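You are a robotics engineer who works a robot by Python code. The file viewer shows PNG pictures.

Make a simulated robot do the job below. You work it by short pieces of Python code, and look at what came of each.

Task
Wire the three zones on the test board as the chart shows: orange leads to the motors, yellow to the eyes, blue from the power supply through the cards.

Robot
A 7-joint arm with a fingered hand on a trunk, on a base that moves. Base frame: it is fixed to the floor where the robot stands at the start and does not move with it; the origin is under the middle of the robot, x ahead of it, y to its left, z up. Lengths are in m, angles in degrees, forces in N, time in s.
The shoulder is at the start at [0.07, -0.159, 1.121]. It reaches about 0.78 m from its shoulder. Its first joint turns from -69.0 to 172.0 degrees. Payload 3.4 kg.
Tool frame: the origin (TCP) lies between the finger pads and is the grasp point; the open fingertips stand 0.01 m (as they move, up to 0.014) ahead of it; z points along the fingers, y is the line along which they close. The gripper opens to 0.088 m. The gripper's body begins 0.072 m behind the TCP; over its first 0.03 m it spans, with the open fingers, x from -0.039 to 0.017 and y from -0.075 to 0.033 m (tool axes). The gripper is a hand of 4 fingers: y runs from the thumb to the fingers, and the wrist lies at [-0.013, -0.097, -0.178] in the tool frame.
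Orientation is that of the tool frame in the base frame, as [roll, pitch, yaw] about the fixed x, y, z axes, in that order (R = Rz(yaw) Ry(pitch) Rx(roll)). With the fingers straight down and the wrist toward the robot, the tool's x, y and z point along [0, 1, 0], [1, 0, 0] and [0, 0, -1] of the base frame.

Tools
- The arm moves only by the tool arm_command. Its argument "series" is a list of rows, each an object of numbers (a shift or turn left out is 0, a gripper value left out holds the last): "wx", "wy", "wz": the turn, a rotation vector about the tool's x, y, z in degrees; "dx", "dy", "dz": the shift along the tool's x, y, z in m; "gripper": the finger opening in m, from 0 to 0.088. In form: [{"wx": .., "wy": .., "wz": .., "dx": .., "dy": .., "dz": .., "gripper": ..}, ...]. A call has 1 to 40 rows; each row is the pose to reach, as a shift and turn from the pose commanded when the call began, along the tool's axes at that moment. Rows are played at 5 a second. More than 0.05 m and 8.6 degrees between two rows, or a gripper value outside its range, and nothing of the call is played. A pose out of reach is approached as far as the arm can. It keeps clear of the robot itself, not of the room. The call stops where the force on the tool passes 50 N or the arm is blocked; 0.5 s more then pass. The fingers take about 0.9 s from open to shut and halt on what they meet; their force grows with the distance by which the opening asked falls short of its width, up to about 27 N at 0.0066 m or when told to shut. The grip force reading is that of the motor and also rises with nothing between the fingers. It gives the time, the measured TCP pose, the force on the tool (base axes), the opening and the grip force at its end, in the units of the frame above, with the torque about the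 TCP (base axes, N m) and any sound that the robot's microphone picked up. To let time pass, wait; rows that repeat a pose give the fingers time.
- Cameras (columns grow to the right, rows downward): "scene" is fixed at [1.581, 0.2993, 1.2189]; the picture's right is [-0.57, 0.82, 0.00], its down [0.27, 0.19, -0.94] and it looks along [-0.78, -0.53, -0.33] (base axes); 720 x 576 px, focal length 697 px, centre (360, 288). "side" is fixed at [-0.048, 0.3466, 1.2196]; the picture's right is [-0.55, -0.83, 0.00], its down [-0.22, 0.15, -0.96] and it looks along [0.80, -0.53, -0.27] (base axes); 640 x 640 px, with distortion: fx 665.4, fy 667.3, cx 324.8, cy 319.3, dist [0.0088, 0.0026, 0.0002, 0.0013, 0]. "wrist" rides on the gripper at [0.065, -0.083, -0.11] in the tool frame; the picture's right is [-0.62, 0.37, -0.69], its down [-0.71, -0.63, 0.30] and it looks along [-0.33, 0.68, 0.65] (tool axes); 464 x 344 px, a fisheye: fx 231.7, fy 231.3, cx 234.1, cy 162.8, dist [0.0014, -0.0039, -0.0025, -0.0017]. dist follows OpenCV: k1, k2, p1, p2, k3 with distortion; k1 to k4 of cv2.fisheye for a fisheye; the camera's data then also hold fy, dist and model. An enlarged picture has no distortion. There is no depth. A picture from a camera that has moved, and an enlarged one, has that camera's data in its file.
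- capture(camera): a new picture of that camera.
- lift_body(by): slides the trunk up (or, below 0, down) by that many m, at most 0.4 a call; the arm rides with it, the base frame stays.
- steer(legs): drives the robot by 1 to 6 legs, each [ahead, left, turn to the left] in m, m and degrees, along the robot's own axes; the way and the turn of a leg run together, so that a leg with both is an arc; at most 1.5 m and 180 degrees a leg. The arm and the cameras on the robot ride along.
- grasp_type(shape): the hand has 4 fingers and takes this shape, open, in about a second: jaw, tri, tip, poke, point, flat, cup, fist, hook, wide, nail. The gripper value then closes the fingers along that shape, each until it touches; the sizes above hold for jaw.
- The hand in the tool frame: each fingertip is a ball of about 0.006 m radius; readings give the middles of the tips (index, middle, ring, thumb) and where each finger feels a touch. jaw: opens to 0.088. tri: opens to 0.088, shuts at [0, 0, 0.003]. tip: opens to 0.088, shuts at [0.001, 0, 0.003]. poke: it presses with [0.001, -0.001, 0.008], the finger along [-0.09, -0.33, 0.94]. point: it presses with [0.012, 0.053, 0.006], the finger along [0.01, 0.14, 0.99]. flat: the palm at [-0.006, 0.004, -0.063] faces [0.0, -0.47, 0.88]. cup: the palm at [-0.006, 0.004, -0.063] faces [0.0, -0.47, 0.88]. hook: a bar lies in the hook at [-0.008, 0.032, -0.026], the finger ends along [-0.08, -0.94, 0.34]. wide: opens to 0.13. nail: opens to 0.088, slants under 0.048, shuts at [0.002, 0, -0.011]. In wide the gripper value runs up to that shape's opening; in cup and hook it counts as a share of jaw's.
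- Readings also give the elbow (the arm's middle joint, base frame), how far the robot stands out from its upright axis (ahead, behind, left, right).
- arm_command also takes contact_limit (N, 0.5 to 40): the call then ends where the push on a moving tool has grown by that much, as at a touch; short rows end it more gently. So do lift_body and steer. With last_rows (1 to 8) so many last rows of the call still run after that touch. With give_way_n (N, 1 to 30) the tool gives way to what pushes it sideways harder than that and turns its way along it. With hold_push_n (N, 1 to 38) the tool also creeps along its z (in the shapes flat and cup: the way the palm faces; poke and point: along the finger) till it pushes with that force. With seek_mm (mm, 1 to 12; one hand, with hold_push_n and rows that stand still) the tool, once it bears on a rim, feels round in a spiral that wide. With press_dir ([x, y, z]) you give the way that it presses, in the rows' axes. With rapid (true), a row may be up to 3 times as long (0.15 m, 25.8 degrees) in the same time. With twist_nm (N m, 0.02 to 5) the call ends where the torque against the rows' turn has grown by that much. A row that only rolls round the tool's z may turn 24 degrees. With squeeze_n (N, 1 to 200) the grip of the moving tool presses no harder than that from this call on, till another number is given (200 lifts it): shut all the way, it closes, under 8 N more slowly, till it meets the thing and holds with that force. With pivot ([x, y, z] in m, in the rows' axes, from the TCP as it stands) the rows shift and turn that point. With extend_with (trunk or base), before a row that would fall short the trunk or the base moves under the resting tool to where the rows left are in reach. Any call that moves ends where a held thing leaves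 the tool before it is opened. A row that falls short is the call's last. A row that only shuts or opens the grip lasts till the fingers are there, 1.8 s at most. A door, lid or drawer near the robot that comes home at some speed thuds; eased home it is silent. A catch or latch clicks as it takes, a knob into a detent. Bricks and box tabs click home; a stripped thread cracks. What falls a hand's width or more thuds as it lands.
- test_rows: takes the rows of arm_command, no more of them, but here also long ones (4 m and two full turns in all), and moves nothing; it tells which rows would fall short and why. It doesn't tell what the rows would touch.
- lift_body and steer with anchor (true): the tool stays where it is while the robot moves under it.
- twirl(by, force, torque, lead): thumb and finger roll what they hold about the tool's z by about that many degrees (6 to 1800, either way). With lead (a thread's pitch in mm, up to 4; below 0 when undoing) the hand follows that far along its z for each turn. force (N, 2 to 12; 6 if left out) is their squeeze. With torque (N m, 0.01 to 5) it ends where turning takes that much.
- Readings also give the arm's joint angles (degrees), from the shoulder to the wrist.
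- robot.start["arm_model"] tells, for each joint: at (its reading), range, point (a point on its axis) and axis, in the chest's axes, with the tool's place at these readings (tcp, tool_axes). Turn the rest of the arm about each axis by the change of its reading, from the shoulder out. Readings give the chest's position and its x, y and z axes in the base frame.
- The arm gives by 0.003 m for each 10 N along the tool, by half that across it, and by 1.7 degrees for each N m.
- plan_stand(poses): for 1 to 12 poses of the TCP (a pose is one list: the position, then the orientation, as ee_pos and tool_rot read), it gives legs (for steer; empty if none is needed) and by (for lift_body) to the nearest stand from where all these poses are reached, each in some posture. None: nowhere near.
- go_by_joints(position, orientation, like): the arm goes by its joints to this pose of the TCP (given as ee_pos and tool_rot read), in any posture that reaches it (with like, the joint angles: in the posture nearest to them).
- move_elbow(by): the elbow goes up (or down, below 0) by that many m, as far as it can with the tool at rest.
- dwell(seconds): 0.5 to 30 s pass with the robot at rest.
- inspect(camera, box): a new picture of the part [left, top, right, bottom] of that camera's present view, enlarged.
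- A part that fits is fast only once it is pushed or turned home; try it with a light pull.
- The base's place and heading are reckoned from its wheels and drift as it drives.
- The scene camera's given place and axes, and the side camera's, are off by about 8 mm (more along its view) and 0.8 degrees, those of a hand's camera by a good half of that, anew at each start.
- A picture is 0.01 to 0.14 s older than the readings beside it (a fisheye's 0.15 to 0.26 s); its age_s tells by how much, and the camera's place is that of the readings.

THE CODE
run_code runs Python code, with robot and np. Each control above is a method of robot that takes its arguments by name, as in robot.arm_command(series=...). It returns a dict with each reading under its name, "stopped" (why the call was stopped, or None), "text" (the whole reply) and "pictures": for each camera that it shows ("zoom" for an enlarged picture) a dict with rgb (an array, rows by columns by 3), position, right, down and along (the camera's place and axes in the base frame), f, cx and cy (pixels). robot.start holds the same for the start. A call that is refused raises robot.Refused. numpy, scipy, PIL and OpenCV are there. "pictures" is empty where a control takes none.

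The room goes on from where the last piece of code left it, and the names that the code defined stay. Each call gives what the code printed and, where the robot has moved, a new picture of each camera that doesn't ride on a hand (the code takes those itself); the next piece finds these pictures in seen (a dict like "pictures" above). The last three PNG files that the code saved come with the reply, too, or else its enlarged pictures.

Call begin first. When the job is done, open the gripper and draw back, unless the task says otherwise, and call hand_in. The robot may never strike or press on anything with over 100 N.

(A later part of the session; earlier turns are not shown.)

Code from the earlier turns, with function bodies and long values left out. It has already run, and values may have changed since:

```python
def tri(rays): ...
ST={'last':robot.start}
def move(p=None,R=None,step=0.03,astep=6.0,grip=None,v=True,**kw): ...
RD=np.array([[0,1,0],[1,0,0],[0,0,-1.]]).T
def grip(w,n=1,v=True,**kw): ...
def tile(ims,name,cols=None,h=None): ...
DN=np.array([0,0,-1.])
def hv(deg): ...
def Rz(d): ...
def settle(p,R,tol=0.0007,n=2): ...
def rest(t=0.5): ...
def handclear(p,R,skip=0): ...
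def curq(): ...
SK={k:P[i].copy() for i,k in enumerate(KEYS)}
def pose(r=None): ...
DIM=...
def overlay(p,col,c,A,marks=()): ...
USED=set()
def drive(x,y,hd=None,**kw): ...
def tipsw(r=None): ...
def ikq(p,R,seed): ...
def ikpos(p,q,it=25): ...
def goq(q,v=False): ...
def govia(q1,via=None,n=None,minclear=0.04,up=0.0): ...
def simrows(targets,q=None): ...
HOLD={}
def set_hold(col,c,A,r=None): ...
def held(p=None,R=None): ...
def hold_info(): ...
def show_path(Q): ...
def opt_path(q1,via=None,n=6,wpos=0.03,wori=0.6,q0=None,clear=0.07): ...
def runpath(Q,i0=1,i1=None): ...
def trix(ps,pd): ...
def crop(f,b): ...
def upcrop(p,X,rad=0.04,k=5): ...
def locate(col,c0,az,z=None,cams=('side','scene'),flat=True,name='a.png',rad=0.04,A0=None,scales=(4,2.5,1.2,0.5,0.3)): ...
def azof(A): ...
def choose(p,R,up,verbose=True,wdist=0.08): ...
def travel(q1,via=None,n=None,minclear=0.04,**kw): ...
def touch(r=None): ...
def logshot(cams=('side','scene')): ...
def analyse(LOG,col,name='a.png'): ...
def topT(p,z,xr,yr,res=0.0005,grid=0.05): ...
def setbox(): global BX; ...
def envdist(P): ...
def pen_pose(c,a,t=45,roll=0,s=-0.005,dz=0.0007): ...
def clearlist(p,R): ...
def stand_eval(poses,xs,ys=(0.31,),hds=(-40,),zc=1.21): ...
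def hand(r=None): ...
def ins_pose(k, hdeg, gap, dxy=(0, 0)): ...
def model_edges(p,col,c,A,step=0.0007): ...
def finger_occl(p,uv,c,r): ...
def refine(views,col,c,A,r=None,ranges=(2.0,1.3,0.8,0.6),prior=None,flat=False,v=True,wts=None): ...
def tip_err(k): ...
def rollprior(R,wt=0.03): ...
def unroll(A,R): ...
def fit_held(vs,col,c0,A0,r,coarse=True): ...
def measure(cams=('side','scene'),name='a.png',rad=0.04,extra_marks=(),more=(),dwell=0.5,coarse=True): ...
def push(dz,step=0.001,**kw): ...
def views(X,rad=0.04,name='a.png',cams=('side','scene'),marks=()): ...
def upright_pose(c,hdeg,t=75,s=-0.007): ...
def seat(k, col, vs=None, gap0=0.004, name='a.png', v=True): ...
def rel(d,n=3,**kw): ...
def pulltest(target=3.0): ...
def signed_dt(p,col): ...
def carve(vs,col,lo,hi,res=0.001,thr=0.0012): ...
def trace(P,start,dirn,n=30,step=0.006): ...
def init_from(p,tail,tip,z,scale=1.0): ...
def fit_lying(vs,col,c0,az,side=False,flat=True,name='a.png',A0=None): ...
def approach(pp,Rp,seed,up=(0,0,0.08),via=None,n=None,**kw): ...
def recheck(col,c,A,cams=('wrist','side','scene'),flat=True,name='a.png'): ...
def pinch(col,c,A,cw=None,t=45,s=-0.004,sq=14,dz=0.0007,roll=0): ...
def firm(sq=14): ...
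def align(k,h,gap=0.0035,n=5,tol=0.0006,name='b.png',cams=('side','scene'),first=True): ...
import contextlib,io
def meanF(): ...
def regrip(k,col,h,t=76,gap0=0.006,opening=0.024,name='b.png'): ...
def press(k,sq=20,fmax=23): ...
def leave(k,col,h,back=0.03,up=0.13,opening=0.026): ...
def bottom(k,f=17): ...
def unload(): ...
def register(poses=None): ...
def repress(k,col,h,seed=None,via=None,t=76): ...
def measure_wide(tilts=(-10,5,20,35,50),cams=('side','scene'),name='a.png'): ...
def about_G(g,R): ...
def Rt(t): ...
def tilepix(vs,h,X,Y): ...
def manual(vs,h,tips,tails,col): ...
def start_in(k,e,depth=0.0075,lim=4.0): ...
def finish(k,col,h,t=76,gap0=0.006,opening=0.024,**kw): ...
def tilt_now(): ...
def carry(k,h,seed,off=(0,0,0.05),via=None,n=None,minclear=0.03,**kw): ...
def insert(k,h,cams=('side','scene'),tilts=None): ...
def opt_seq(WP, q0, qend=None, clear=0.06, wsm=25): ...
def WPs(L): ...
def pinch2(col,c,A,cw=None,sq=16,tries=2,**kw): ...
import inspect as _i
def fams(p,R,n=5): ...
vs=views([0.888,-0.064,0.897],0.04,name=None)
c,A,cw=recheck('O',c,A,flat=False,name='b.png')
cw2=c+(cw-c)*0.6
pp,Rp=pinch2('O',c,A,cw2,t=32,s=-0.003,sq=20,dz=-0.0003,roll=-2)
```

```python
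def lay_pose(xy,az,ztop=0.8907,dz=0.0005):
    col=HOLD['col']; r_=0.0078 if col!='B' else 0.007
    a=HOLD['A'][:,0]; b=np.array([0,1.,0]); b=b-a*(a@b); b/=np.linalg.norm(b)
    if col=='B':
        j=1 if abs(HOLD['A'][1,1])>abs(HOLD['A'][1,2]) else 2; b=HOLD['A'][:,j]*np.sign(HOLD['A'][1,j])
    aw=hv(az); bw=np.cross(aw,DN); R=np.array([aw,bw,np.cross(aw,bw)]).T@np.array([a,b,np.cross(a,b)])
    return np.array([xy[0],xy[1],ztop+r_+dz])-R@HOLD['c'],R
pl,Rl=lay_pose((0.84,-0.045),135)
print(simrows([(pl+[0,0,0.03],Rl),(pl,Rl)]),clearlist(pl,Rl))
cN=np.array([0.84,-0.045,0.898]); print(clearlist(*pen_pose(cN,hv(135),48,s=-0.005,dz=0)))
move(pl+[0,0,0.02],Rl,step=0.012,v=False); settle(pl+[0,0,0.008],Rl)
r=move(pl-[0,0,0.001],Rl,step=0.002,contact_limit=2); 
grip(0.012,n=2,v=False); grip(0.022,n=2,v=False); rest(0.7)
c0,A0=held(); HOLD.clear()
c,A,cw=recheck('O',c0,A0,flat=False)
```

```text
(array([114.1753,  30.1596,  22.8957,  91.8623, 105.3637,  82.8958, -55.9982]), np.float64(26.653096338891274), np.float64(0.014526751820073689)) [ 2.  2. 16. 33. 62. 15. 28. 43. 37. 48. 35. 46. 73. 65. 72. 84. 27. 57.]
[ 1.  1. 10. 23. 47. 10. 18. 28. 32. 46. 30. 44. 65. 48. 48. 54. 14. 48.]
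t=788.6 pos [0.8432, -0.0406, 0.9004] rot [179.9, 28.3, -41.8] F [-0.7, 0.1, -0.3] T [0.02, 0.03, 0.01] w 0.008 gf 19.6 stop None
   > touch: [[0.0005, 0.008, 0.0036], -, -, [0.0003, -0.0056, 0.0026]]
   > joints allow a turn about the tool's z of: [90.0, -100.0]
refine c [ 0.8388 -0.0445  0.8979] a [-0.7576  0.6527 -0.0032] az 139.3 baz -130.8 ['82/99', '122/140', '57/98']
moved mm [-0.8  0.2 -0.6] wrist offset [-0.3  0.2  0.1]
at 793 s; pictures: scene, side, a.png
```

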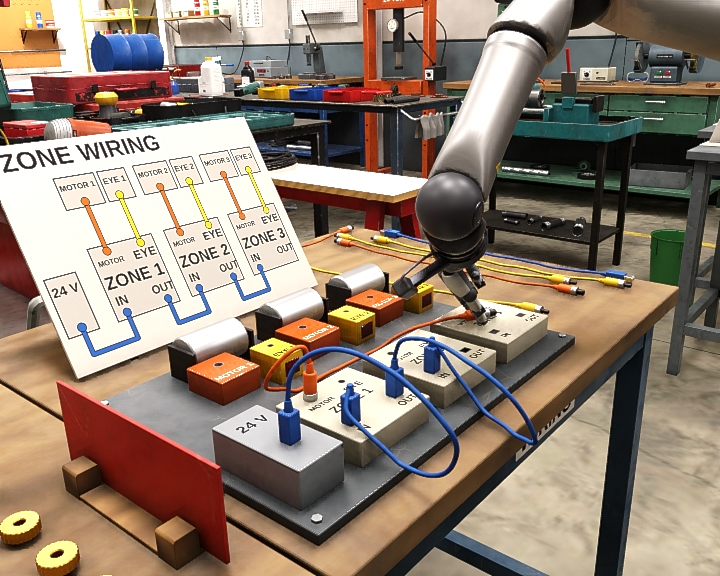

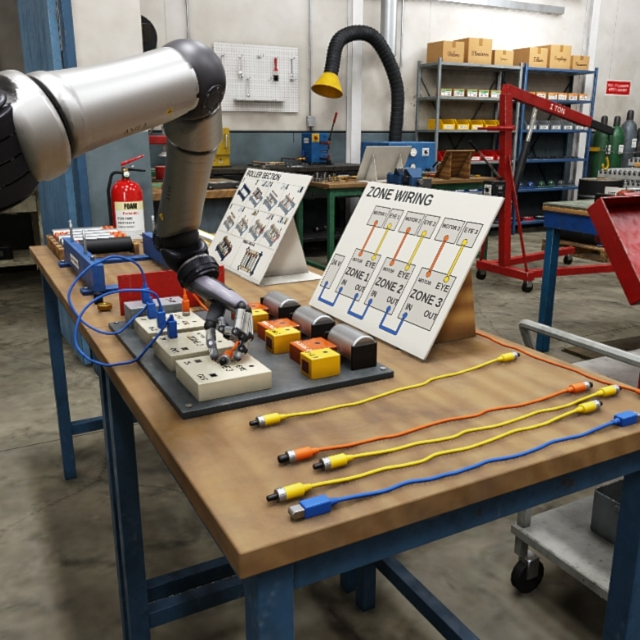

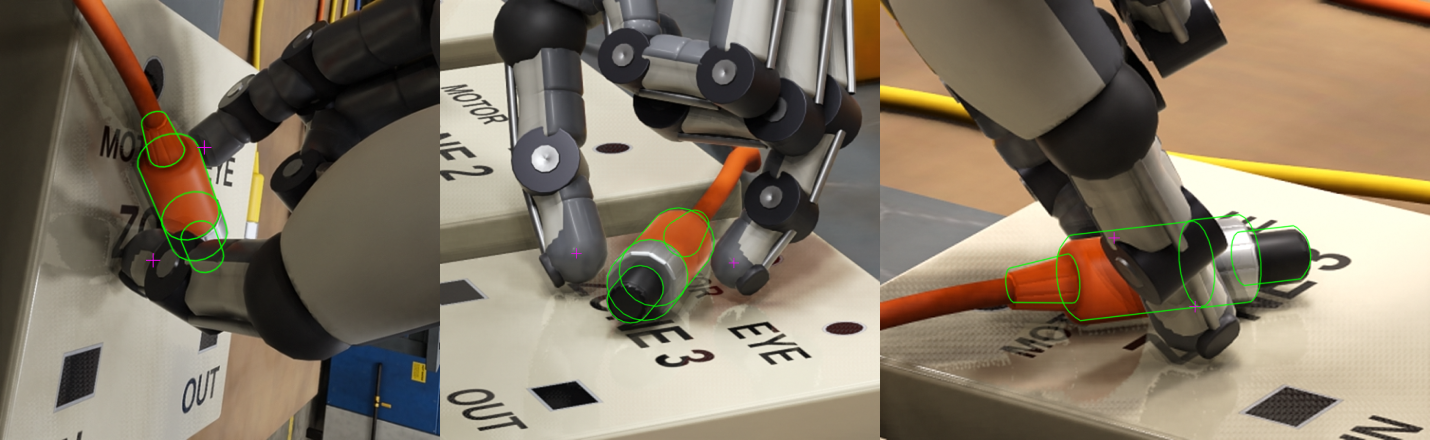

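```python
pp,Rp=pen_pose(cw,A[:,0],48,s=-0.005,dz=0); print(clearlist(pp,Rp),simrows([(pp,Rp)]))
pp,Rp=pinch2('O',c,A,cw,t=48,s=-0.005,sq=20,dz=0)
move(pose()[0]+[0.004,-0.004,0.04],step=0.008,v=False); hand()
measure(cams=('side','scene'))
print([(h,int(handclear(*ins_pose('M1',h,-0.0105),2)[0]*1000)) for h in range(-60,1,10)])
```

```text
[ 1.  1. 10. 23. 46. 10. 18. 29. 32. 46. 30. 44. 65. 49. 45. 50. 14. 37.] (array([102.1656,  23.398 ,  25.2534,  71.2364, 112.8049,  96.9245, -77.1292]), np.float64(18.075534221668732), np.float64(0.009838500194848674))
at pinch: err mm [ 1.7 -0.1  0.6] F [-0.2, 0.0, 1.0] None ['touch: [-, -, -, [0.0036, -0.0196, 0.0098]]']
   w 0.0090 gf 9.1 idx [ 0.  11.1  2.9] thb [ -0.5 -10.1   2.5] ['touch: [[-0.0003, 0.009, 0.0041], -, -, [-0.0007, -0.0069, 0.0031]]']
in hand c [-4.   0.7  7.8] tilt 48.0 skew 0.1 b [-0.021  1.    -0.021]
at pinch: err mm [ 0.4 -3.  -0.5] F [-0.1, 0.3, 2.1] None ['touch: [[0.0017, 0.0187, 0.0115], -, -, [0.0032, -0.0205, 0.0097]]']
   w 0.0062 gf 19.6 idx [ 0.6 10.1  3.9] thb [ 0.  -9.7  1.7] ['touch: [[0.0011, 0.0078, 0.0053], -, -, [0.0003, -0.0071, 0.0019]]']
in hand c [-3.6 -3.6  6.8] tilt 47.8 skew -0.5 b [-0.031  0.999 -0.017]
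   w 0.0057 gf 9.0 idx [ 1.6 10.5  4.8] thb [  1.2 -11.    2.6] ['touch: [[0.0015, 0.0067, 0.0037], -, -, [0.0, -0.0077, 0.0034]]']
refine c [ 0.8431 -0.0508  0.9357] a [-0.8005  0.599   0.0212] az 143.2 baz -126.8 ['113/120', '117/129']
in hand c [-1.9 -0.5  5. ] tilt 46.5 skew 3.4 b [ 0.018  0.998 -0.066]
   w 0.0057 gf 9.2 idx [ 1.6 10.5  4.8] thb [  1.2 -11.    2.6] ['touch: [[0.0016, 0.0075, 0.0032], -, -, [0.0001, -0.0071, 0.0031]]']
[(-60, 11), (-50, 8), (-40, 5), (-30, 2), (-20, 2), (-10, -4), (0, -4)]
at 805 s; pictures: scene, side, a.png
```

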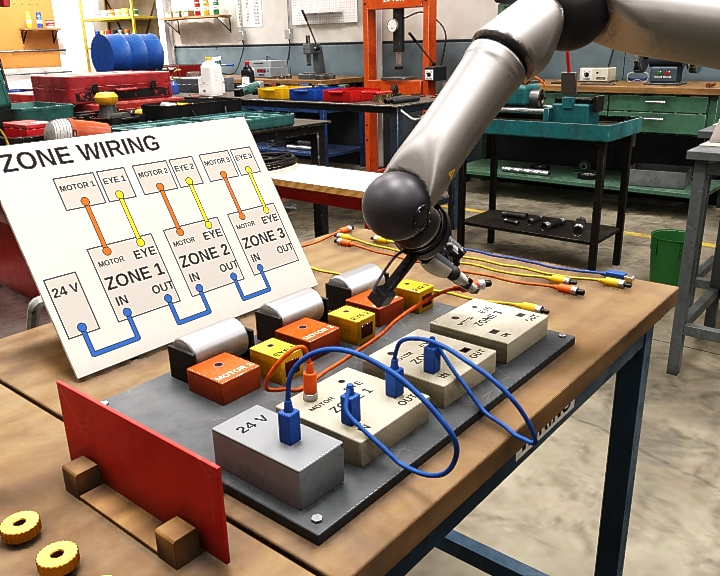

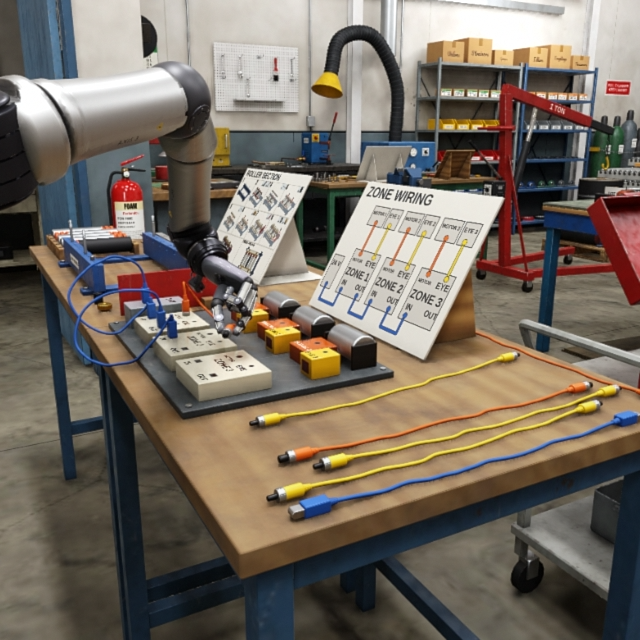

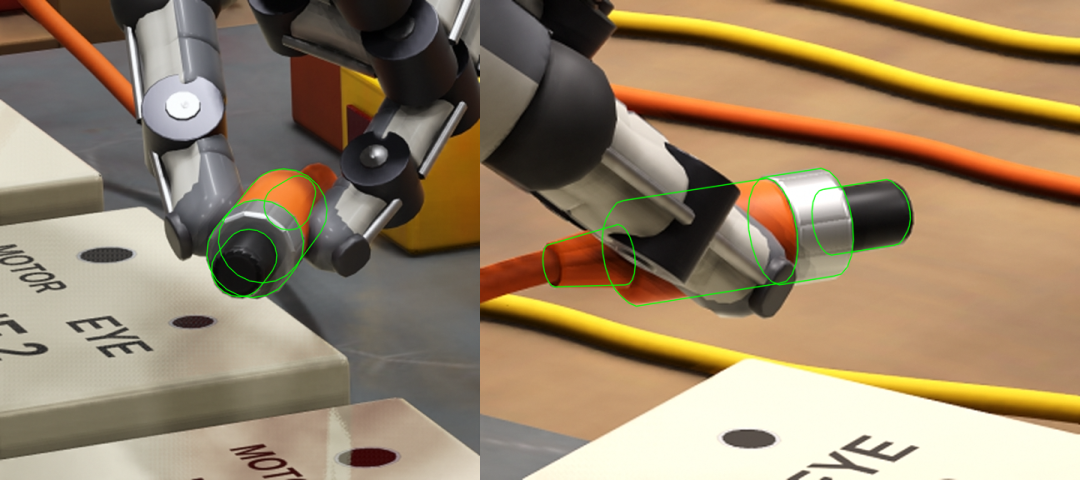

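```python
move(pose()[0]+[0.01,-0.015,0.04],step=0.012,v=False)
pi_,Ri=ins_pose('M1',-45,0); F2=fams(pi_,Ri)
q=ikq(pi_,Ri,[92,16,33,53,48,52,10]); qu,mm,cl=simrows([(pi_+[0,0,0.06],Ri)],q)
Q,cl,so=opt_path(qu,[(0.95,-0.13,1.04),(1.06,-0.19,1.03)],6); show_path(Q)
```

```text
37 [84, 18, 60, 40, 53, 59, -21]
    34 [91, 12, 32, 40, 76, 51, -16]
    12 [91, -10, -31, 40, -31, -31, 151]
path cost 1.9 clear 0.060 self 0.178
[111.  24.  26.  71. 112. 105. -84.] [ 0.858 -0.068  0.978] a [-0.8   0.6   0.02] y [-0.65 -0.76 -0.01] elbow [0.8  0.04 1.27]
[116.  25.  30.  70. 108. 100. -76.] [ 0.899 -0.096  1.004] a [-0.77  0.59 -0.26] y [-0.66 -0.75  0.02] elbow [0.79 0.04 1.29]
[118.  26.  35.  68. 103.  96. -67.] [ 0.939 -0.123  1.03 ] a [-0.68  0.53 -0.5 ] y [-0.69 -0.73  0.05] elbow [0.79 0.04 1.3 ]
[116.  25.  39.  65.  96.  89. -57.] [ 0.985 -0.149  1.036] a [-0.56  0.42 -0.71] y [-0.71 -0.7   0.05] elbow [0.79 0.04 1.3 ]
[112.  23.  42.  62.  88.  81. -45.] [ 1.033 -0.176  1.032] a [-0.39  0.28 -0.88] y [-0.72 -0.69  0.03] elbow [0.81 0.04 1.28]
[106.  21.  44.  56.  78.  71. -33.] [ 1.076 -0.203  1.014] a [-0.2   0.13 -0.97] y [-0.73 -0.68 -0.  ] elbow [0.82 0.05 1.26]
[ 98.  19.  44.  49.  67.  59. -19.] [ 1.109 -0.227  0.981] a [-0.  0. -1.] y [-0.71 -0.71 -0.06] elbow [0.83 0.05 1.22]
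at 807 s; pictures: scene, side
```

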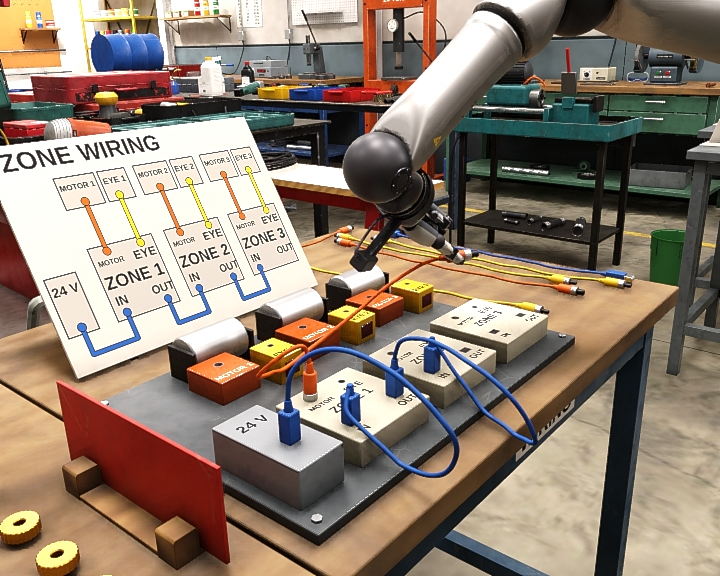

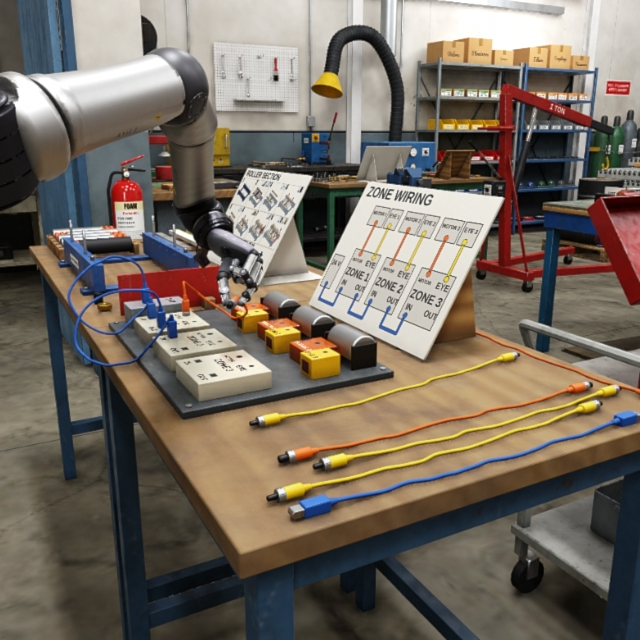

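```python
runpath(Q,1,4)
drive(0.785,0.41); register(); hand()
pi_,Ri=ins_pose('M1',-45,0); q=ikq(pi_,Ri,[100,25,35,70,60,55,-10]); qu,mm,cl=simrows([(pi_+[0,0,0.05],Ri)],q)
print(q.round(0), simrows([upright_pose(SK['M1']+[0,0,0.02],-45,76)],q))
Q,cl,so=opt_path(qu,[(1.07,-0.20,1.025)],3); show_path(Q)
if cl>0.035: runpath(Q); hand()
```

```text
t=809.6 pos [0.9867, -0.1486, 1.0376] rot [177.3, 0.7, -45.3] F [-0.6, 0.4, -0.2] T [0.0, -0.01, 0.01] w 0.0049 gf 9.2 stop None
  q [116.4, 24.0, 38.1, 64.2, 97.0, 89.6, -57.6]
t=811.4 pos [1.0493, -0.1801, 1.0373] rot [177.1, 0.4, -45.2] F [-0.6, 0.7, -0.4] T [-0.01, 0.01, -0.01] w 0.0054 gf 9.1 stop None
   > touch: [[0.0019, 0.0068, 0.004], -, -, [0.0015, -0.0067, 0.0031]]
base [  0.7834   0.4115 -40.272 ]
reg n=19 yaw -0.05 shift [-0.953   1.3486] med res 0.53
   w 0.0048 gf 9.2 idx [1.5 8.7 4.3] thb [  3.2 -11.7   3. ] ['touch: [[0.0013, 0.0059, 0.0044], -, -, [0.0025, -0.0079, 0.0031]]']
[102.  26.  34.  74.  57.  59.   3.] (array([ 93.8313,  16.4658,  42.4106,  40.9383,  88.6385,  70.9362, -50.5568]), np.float64(38.93832970320735), np.float64(0.015819968726972285))
path cost 2.8 clear 0.050 self 0.179
[109.  17.  39.  43. 101.  95. -62.] [ 1.064 -0.202  1.048] a [-0.49  0.5  -0.72] y [-0.8  -0.6   0.05] elbow [0.9  0.02 1.27]
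[110.  21.  40.  59.  90.  86. -43.] [ 1.076 -0.206  1.018] a [-0.41  0.33 -0.85] y [-0.8  -0.6   0.09] elbow [0.88 0.01 1.27]
[111.  25.  38.  71.  77.  74. -22.] [ 1.093 -0.217  0.994] a [-0.24  0.13 -0.96] y [-0.77 -0.63  0.05] elbow [0.86 0.   1.27]
[110.  29.  35.  79.  60.  62.  -2.] [ 1.109 -0.227  0.971] a [ 0.  0. -1.] y [-0.71 -0.71 -0.06] elbow [ 0.85 -0.01  1.26]
t=816.6 pos [1.1106, -0.2243, 0.9715] rot [-175.4, -43.4, -48.0] F [0.1, 0.3, -0.2] T [0.0, 0.05, -0.01] w 0.0047 gf 9.3 stop None
  q [110.2, 27.7, 33.5, 78.7, 60.8, 61.0, -1.7]
   w 0.0047 gf 9.3 idx [ 0.6 10.2  4.4] thb [  2.2 -11.4   3.1] ['touch: [[0.0007, 0.0067, 0.0038], -, -, [0.0021, -0.0071, 0.003]]']
at 817 s; pictures: scene, side
```

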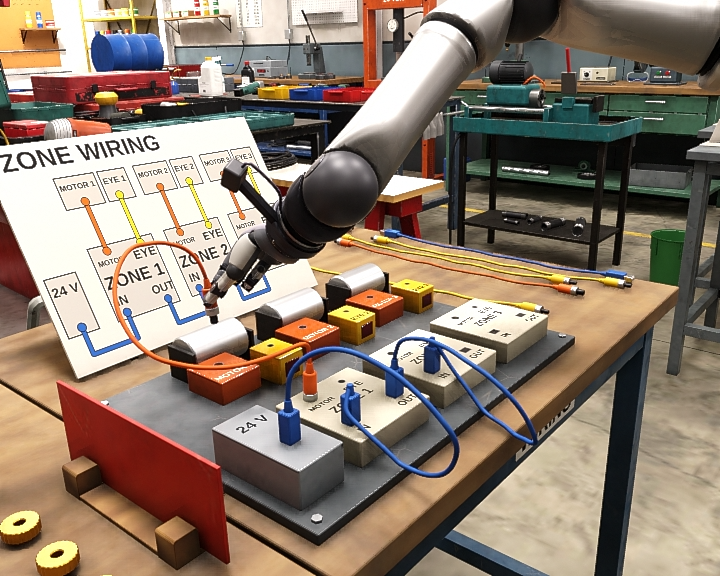

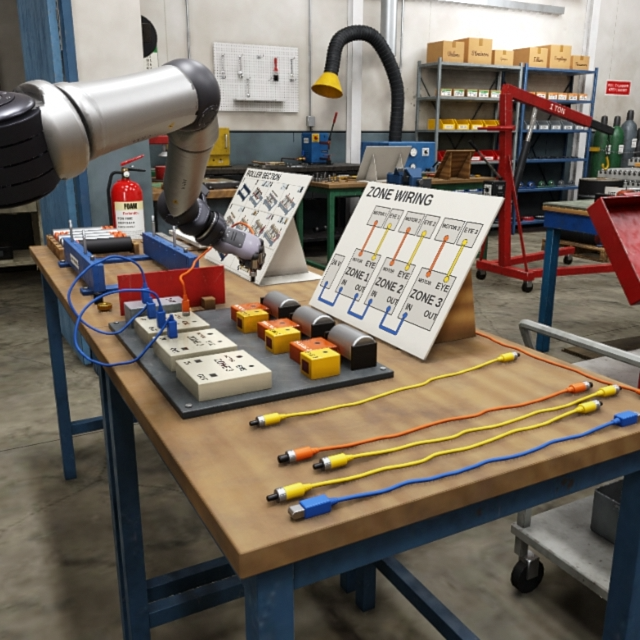

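```python
move(pose()[0]+[0,0,-0.025],step=0.01,v=False); rest()
t=tilt_now(); measure_wide(tilts=(t-15,t-7,t,t+8),cams=('side','scene','wrist'))
```

```text
[np.int64(127), np.int64(136), np.int64(123), np.int64(137)]
refine c [ 1.1136 -0.2279  0.9403] a [ 0.2128  0.3791 -0.9005] az 60.7 baz -135.8 ['18/23', '116/130', '19/23']
in hand c [-2.4 -3.1  6.5] tilt 39.5 skew -21.5 b [-0.263  0.93   0.257]
   w 0.0047 gf 8.9 idx [ 0.6 10.2  4.4] thb [  2.1 -10.4   2.9] ['touch: [[0.0007, 0.0071, 0.0041], -, -, [0.0014, -0.0073, 0.0024]]']
at 818 s; pictures: scene, side, a.png
```

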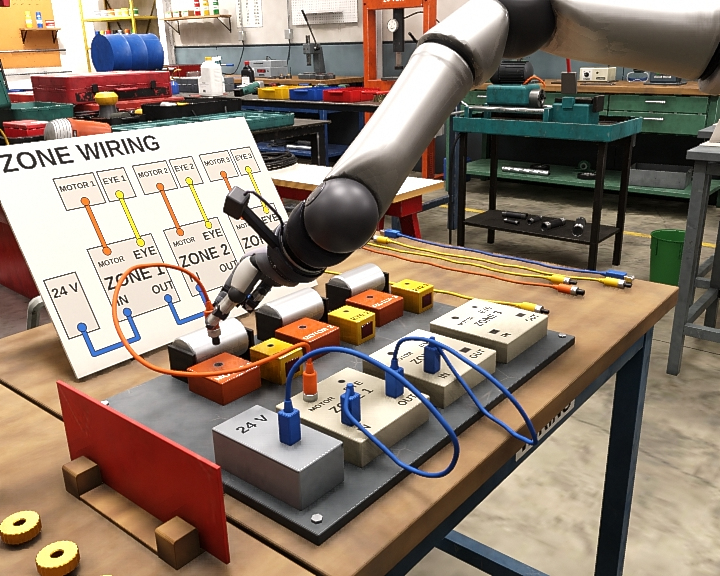

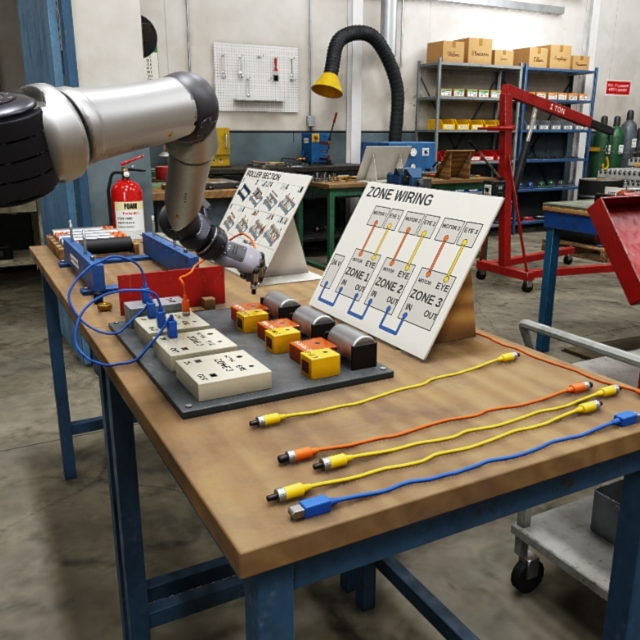

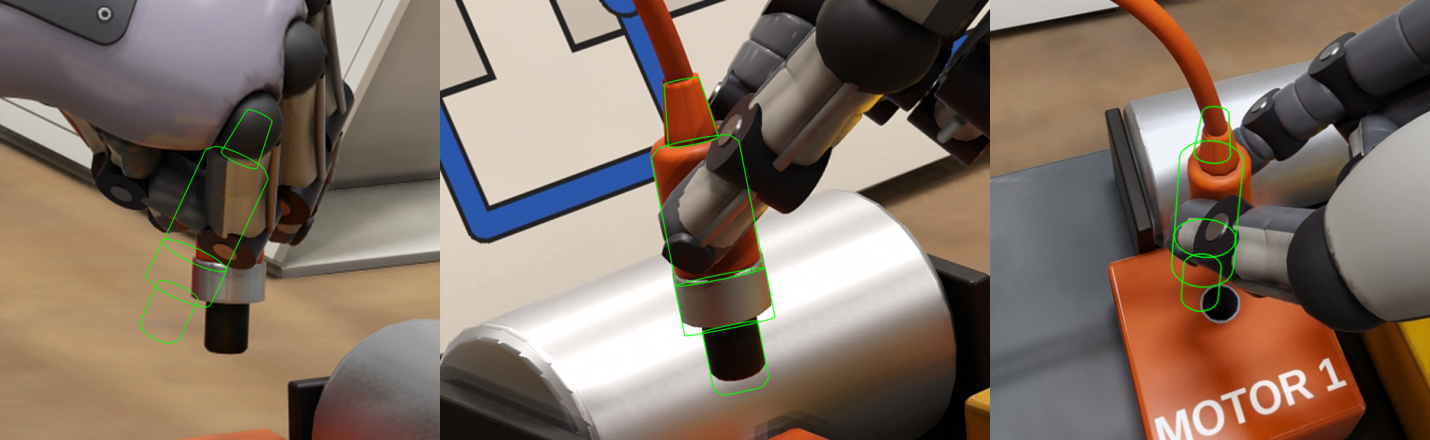

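```python
vs=ST['vs']
def manual2(vs,h,tips,axs,col):
    d=DIM[col]; T,e1=tri([tilepix(vs,h,*q) for q in tips]); B,e2=tri([tilepix(vs,h,*q) for q in axs])
    a=(T-B)/np.linalg.norm(T-B); c=T-a*(d['L']+d['tl']); b=np.cross([0,1.,0.001],a); b/=np.linalg.norm(b); A=np.array([a,b,np.cross(a,b)]).T
    print('manual2',c,a,np.round([max(e1),max(e2)],4)); return c,A
c,A=manual2(vs,440,[(226,350),(741,375)],[(229,266),(722,276)],'O')
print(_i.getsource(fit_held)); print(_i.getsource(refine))
c,A=refine(vs,'O',c,A,ST['last'],ranges=(1.3,0.8,0.6))
set_hold('O',c,A); hold_info(); tile([overlay(p,'O',c,A) for p in vs],'a.png',h=440)
```

```text
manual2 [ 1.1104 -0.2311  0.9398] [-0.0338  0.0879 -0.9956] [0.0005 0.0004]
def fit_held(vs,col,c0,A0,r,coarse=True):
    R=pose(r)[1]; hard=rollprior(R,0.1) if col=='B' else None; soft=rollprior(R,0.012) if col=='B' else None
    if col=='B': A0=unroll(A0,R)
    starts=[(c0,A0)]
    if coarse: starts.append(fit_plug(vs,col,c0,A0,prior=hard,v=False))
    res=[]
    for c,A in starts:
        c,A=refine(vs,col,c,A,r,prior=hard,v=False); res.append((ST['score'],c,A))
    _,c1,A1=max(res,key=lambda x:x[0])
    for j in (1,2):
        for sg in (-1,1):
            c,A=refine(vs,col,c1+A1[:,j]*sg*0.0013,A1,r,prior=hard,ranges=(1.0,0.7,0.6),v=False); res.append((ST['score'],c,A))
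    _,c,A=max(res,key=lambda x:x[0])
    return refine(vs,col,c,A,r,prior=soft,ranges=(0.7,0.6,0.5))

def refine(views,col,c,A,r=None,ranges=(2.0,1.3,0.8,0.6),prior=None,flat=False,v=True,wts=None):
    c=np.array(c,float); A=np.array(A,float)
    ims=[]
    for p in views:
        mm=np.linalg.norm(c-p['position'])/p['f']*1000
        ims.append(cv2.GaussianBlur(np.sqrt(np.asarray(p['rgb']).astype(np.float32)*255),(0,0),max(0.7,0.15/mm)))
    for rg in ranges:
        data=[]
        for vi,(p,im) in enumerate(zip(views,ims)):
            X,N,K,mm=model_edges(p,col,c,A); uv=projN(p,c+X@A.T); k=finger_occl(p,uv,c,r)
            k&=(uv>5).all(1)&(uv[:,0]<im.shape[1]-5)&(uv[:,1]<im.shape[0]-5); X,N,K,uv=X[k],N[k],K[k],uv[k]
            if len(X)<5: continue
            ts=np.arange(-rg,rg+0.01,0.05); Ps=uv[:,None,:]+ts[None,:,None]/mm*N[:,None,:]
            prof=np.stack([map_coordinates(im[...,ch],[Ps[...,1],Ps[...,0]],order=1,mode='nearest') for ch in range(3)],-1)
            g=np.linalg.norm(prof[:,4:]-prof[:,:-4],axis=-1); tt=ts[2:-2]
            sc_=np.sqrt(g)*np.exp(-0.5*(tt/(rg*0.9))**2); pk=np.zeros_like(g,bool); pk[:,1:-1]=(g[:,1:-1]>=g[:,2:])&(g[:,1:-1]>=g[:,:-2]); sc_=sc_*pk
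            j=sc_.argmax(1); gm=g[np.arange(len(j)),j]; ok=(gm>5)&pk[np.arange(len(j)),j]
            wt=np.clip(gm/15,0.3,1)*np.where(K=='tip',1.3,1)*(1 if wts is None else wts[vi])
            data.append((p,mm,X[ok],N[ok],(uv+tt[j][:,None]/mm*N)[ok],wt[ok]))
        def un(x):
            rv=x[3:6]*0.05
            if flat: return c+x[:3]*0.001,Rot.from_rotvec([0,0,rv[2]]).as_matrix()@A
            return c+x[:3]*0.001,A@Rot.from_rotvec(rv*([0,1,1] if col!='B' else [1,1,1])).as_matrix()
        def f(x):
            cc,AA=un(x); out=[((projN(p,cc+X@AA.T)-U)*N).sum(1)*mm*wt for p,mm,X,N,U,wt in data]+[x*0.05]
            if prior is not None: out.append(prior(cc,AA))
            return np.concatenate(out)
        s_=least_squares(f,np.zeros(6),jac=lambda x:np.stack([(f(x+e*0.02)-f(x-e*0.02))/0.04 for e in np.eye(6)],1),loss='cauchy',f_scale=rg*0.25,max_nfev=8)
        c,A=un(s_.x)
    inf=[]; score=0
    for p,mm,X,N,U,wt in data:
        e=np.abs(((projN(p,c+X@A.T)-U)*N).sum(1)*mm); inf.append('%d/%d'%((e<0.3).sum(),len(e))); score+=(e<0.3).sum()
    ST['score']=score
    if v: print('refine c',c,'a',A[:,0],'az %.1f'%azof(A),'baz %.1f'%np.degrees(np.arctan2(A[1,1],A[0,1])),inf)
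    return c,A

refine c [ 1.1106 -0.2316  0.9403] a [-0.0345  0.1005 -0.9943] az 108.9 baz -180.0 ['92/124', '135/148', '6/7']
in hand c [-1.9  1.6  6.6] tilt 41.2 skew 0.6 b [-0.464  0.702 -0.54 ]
at 818 s; pictures: a.png
```

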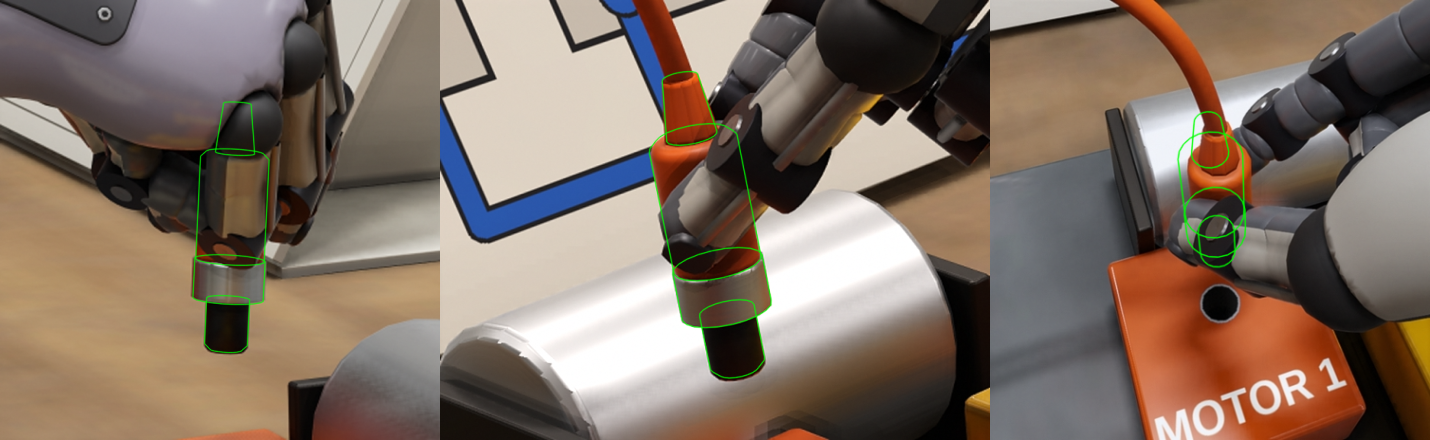

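```python
def insert2(k,h,cams=('side','scene'),depth=None):
    col=HOLD['col']
    if not 28<tilt_now()<62: print('TILT'); return None
    pi_,Ri=ins_pose(k,h,0.015); move(pi_,Ri,step=0.012,v=False)
    pi_,Ri=ins_pose(k,h,-0.0105); print('hand clearance at depth',handclear(pi_,Ri,2))
    e=align(k,h,cams=cams)
    if e is None: print('NOT ALIGNED'); return None
    d=start_in(k,e,depth=depth or (0.0075 if col=='B' else 0.006))
    c,A,gap=seat(k,col,gap0=DIM[col]['tl']-d+0.001)
    return gap
gap=insert2('M1',-45)
```

```text
hand clearance at depth (np.float64(0.009503235729371848), 9)
 179.5 ['83/100', '152/158'] tip-socket mm [-1.8  1.2  2.8] lean deg [1.4 2.8] 
 179.4 ['95/103', '139/153'] tip-socket mm [ 0.5 -0.4  3.6] lean deg [-1.5 -1.2] 
 179.4 ['98/108', '146/151'] tip-socket mm [-2.1 -0.2  3.1] lean deg [-2.7 -1.7] 
z 179.8 ['40/44', '149/153'] tip-socket mm [-0.6 -0.9  3.3] lean deg [2.2 2.2] 
 179.3 ['99/109', '150/156'] tip-socket mm [2.1 1.5 3.9] lean deg [-0.6 -0.2] 
NOT ALIGNED
at 825 s; pictures: scene, side, b.png
```

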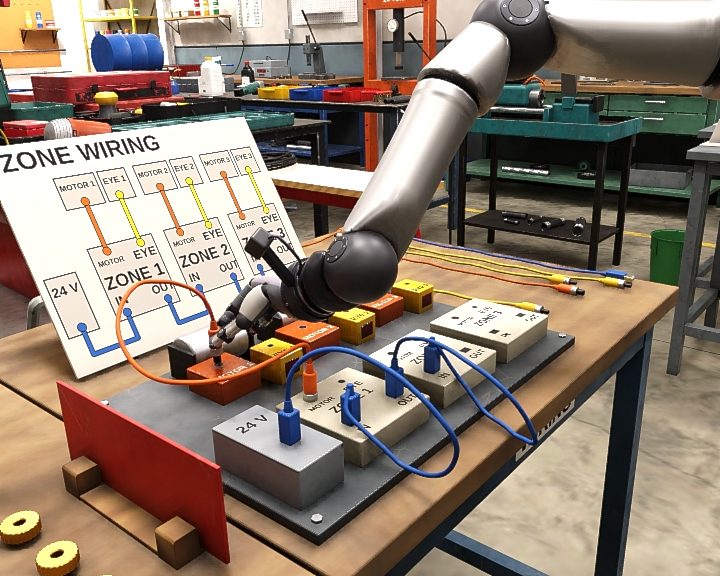

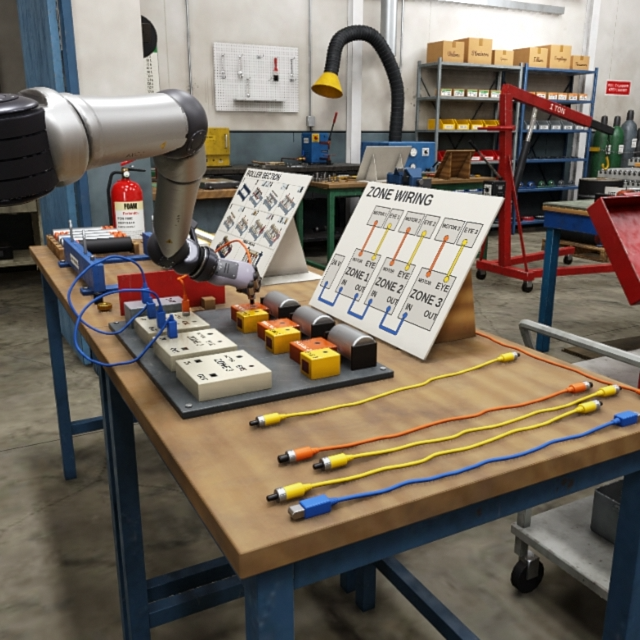

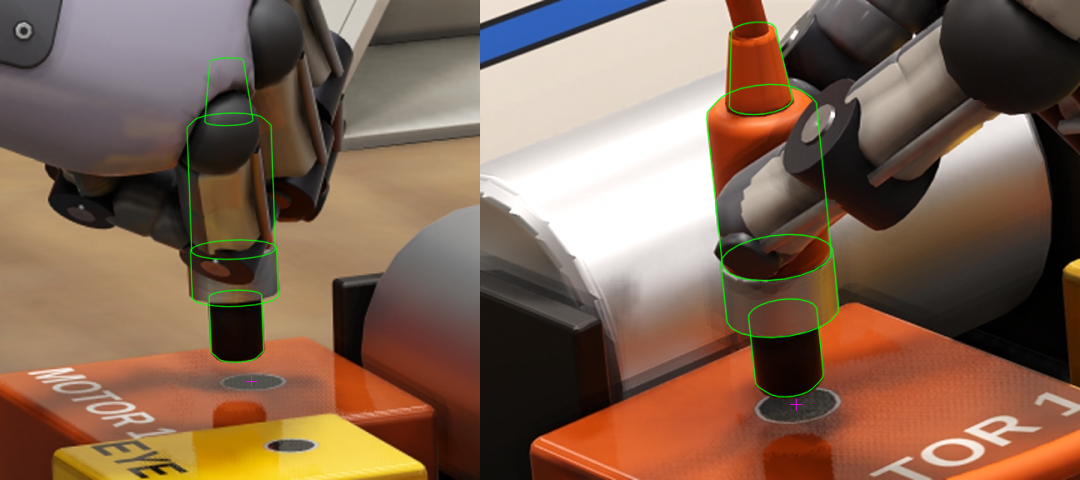

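```python
def align_t(k,gap=0.003,n=5,tol=0.0006,cams=('side','scene'),name='b.png'):
    d=DIM[HOLD['col']]
    for i in range(n):
        p0,R0=pose(); c,A=held(); t=c+A[:,0]*(d['L']+d['tl']); e=SK[k]+[0,0,gap]-t
        move(p0+e*[0.85,0.85,0.5],R0,v=False)
        with contextlib.redirect_stdout(io.StringIO()) as f_:
            measure(cams=cams,extra_marks=[SK[k]],name=name,coarse=False)
        print(f_.getvalue().split('\n')[0][-24:],end=' '); e=tip_err(k)
        if np.hypot(e[0],e[1])<tol and e[2]>0.0005: hold_info(); hand(); return e
    return None
e=align_t('M1')
if e is not None:
    d=start_in('M1',e,depth=0.006); seat('M1','O',gap0=0.0105-d+0.001)
```

```text
.3 ['92/102', '145/155'] tip-socket mm [0.7 0.2 3.6] lean deg [-0.9 -0.5] 
.3 ['93/100', '144/155'] tip-socket mm [-0.5  0.5  3.3] lean deg [-0.5  0.2] 
.3 ['98/103', '147/154'] tip-socket mm [-0.5  0.5  3.3] lean deg [-0.9 -0.3] 
.3 ['97/105', '143/152'] tip-socket mm [ 0.5 -0.4  3. ] lean deg [-0.8 -0.1] 
in hand c [-0.4  0.8  6.7] tilt 39.3 skew -1.4 b [-0.465  0.702 -0.539]
   w 0.0058 gf 9.3 idx [ 0.6 10.2  4.4] thb [  0.9 -11.6   1.7] ['touch: [[0.0009, 0.007, 0.0043], -, -, [0.0011, -0.0067, 0.0028]]']
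dz -6.0 F [0.2, 0.4, 2.3] stop None
   w 0.0059 gf 9.0 idx [4.1 9.7 3.7] thb [  0.9 -11.6   1.7] ['touch: [[0.0033, 0.0071, 0.0045], -, -, [0.0011, -0.0075, 0.0028]]']
z 0.9177 F [-1.06, -1.75, 3.13] gf 19.9 tips [[1.2, 9.2, 4.1], [1.3, -10.0, 2.1]] 
z 0.9159 F [-0.54, -1.2, 4.23] gf 20.0 tips [[1.2, 9.2, 4.1], [1.3, -10.0, 2.1]] 
z 0.9159 F [-0.93, -1.35, 5.66] gf 19.8 tips [[1.2, 9.2, 4.1], [2.2, -10.7, 1.9]] 
estimated depth mm 4.3
seat M1 gap mm [ 0.2 -0.2  5.3] lean [-1.7  1. ] score 201
at 834 s; pictures: scene, side, b.png, a.png
```

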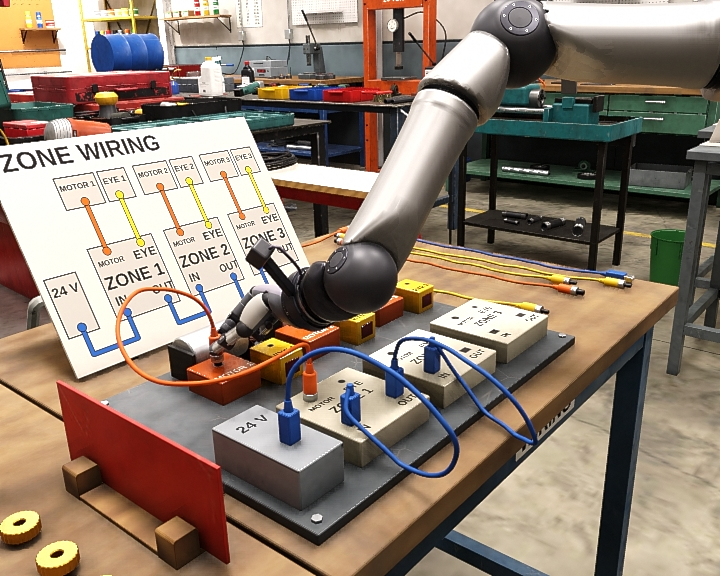

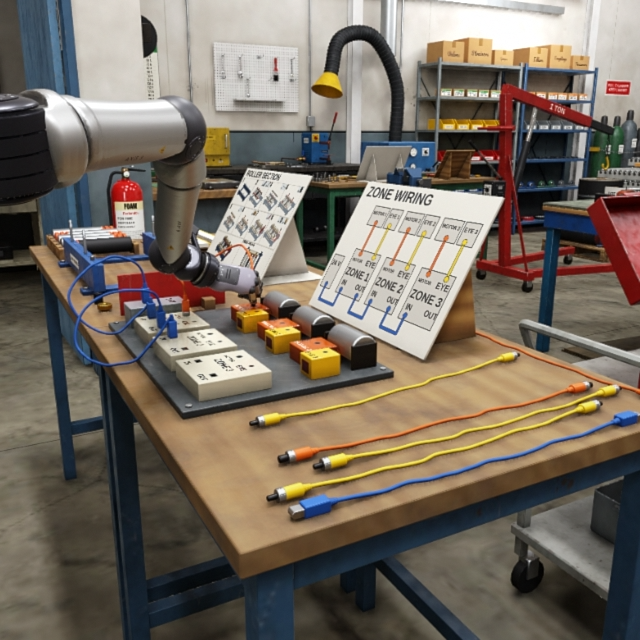

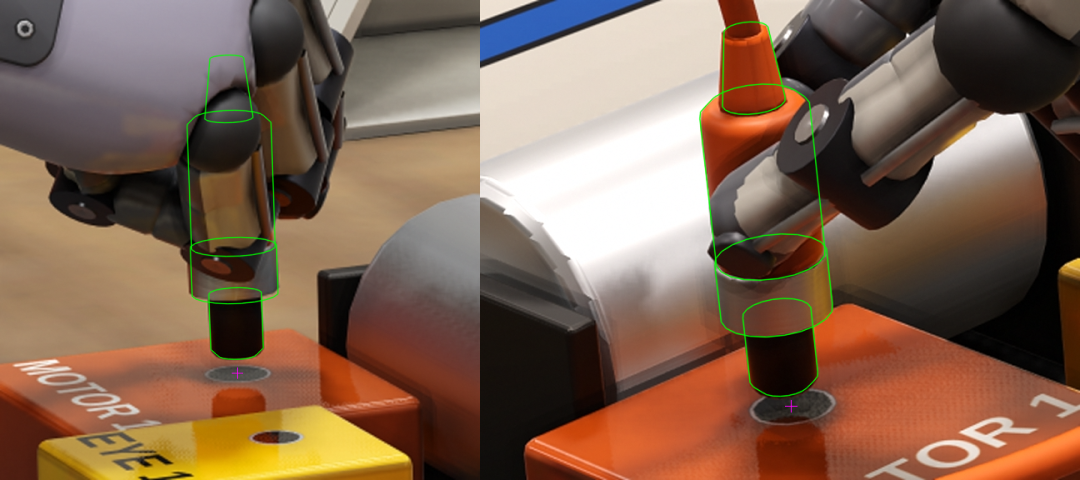

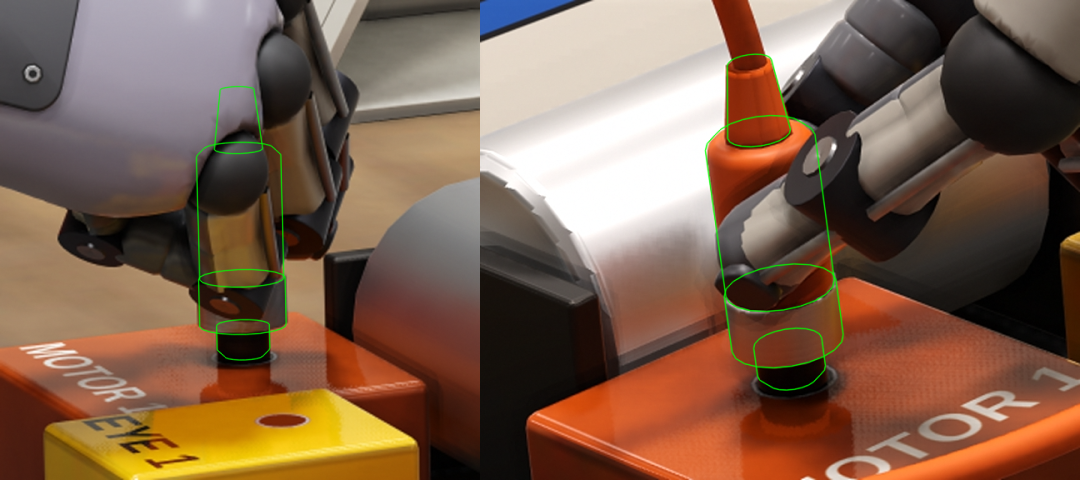

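```python
def home(k,fmax=17,n=10):
    snap=False
    for i in range(n):
        F=meanF(); r=rel([F[0]*0.0002,F[1]*0.0002,-0.002]); T=np.array(r['fingertips'])
        if 'heard' in r['text']: snap=True; break
        if meanF()[2]>fmax or (T[0,0]+T[3,0])/2>0.0065 or pose()[0][2]<SK[k][2]+0.012: break
    if snap:
        for i in range(2):
            if meanF()[2]<12: rel([0,0,-0.002])
    return snap
def away(k,col,h,opening=0.026,up=0.13,back=0.05):
    unload(); grip(opening,n=2,v=False); p0,R0=pose()
    move(p0-hv(h)*0.012+[0,0,0.015],step=0.008,v=False); move(p0-hv(h)*back+[0,0,up],step=0.02,v=False)
    USED.add(k); setbox(); HOLD.clear(); rest()
    return seat(k,col,gap0=0.001,name='b.png')[2]
s=home('M1'); print(s)
if s: away('M1','O',-45)
else: seat('M1','O',gap0=0.003)
```

```text
z 0.9136 F [-0.38, -1.22, 7.67] gf 20.4 tips [[1.2, 9.2, 4.1], [2.2, -10.7, 1.9]] 
z 0.9136 F [-0.44, -1.05, 9.56] gf 20.5 tips [[1.2, 9.2, 4.1], [1.1, -9.7, 1.8]] 
z 0.9122 F [-0.13, -1.18, 11.68] gf 20.2 tips [[1.2, 9.2, 4.1], [2.1, -10.7, 1.6]] 
z 0.9078 F [-0.86, -1.2, 9.52] gf 19.7 tips [[0.2, 8.8, 3.5], [0.9, -11.1, 1.6]] ['heard: snap']
z 0.9073 F [-0.39, -1.21, 12.39] gf 20.3 tips [[0.2, 8.8, 3.5], [0.9, -11.1, 1.6]] 
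True
z 0.9083 F [-1.48, -0.67, 5.64] gf 19.9 tips [[0.2, 8.8, 3.5], [0.9, -11.1, 1.6]] 
z 0.9095 F [-1.59, 0.65, 3.2] gf 19.8 tips [[0.2, 8.8, 3.5], [-0.5, -11.1, 2.4]] 
seat M1 gap mm [-0.2 -0.1 -0.5] lean [-1.5 -0.4] score 299
at 847 s; pictures: scene, side, b.png
```

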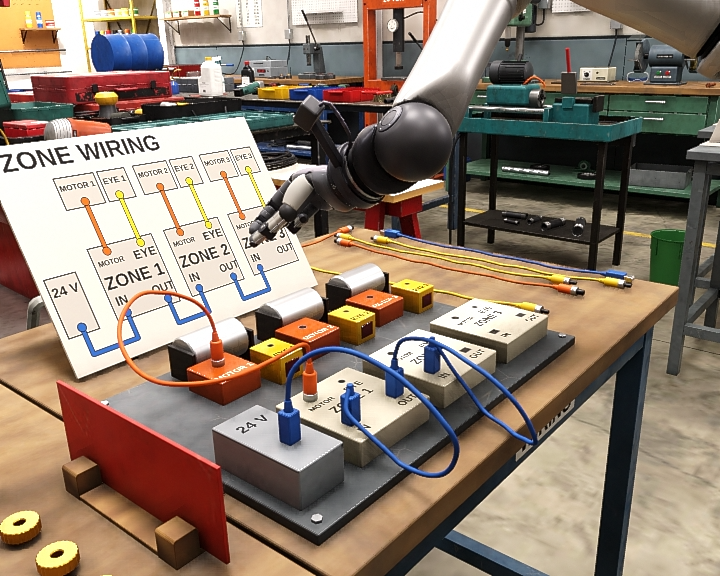

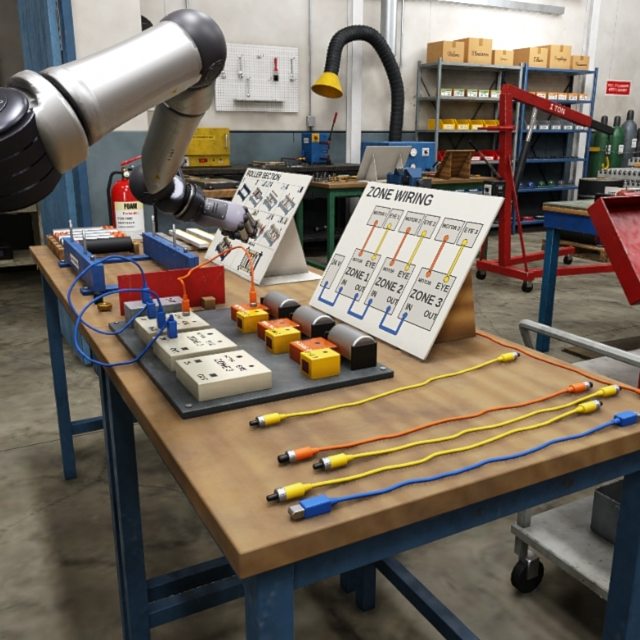

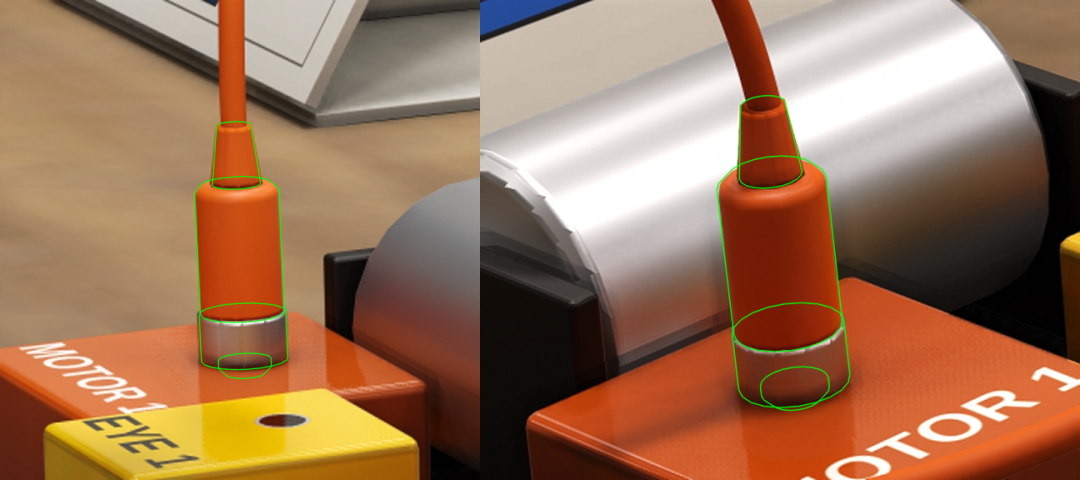

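```python
p,R=pose(); tg=(np.array([0.88,-0.08,1.12]),Rz(-50)@RD)
print(simrows([tg])); move(*tg,v=False); print(curq())
drive(0.74,0.31); register()
vs=views([0.69,-0.488,0.858],0.05,name='a.png'); vs2=views([0.68,-0.02,0.858],0.05,name='b.png')
```

```text
(array([170.    ,  -0.6836, -35.3022, 132.1489,  55.5192, -20.2271, -73.4526]), -1, np.float64(0.1292249192494661))
[ 169.6  -11.3  -40.   132.  -106.8   30.8   94.7]
t=853.1 pos [0.8393, -0.1803, 1.121] rot [179.9, 0.2, 40.1] F [-0.4, 0.2, -0.6] T [0.04, 0.03, 0.0] w 0.026 gf 0.0 stop None
base [  0.7438   0.3044 -40.0532]
reg n=22 yaw -0.18 shift [1.091  1.8094] med res 0.18
at 855 s; pictures: scene, side, a.png, b.png
```

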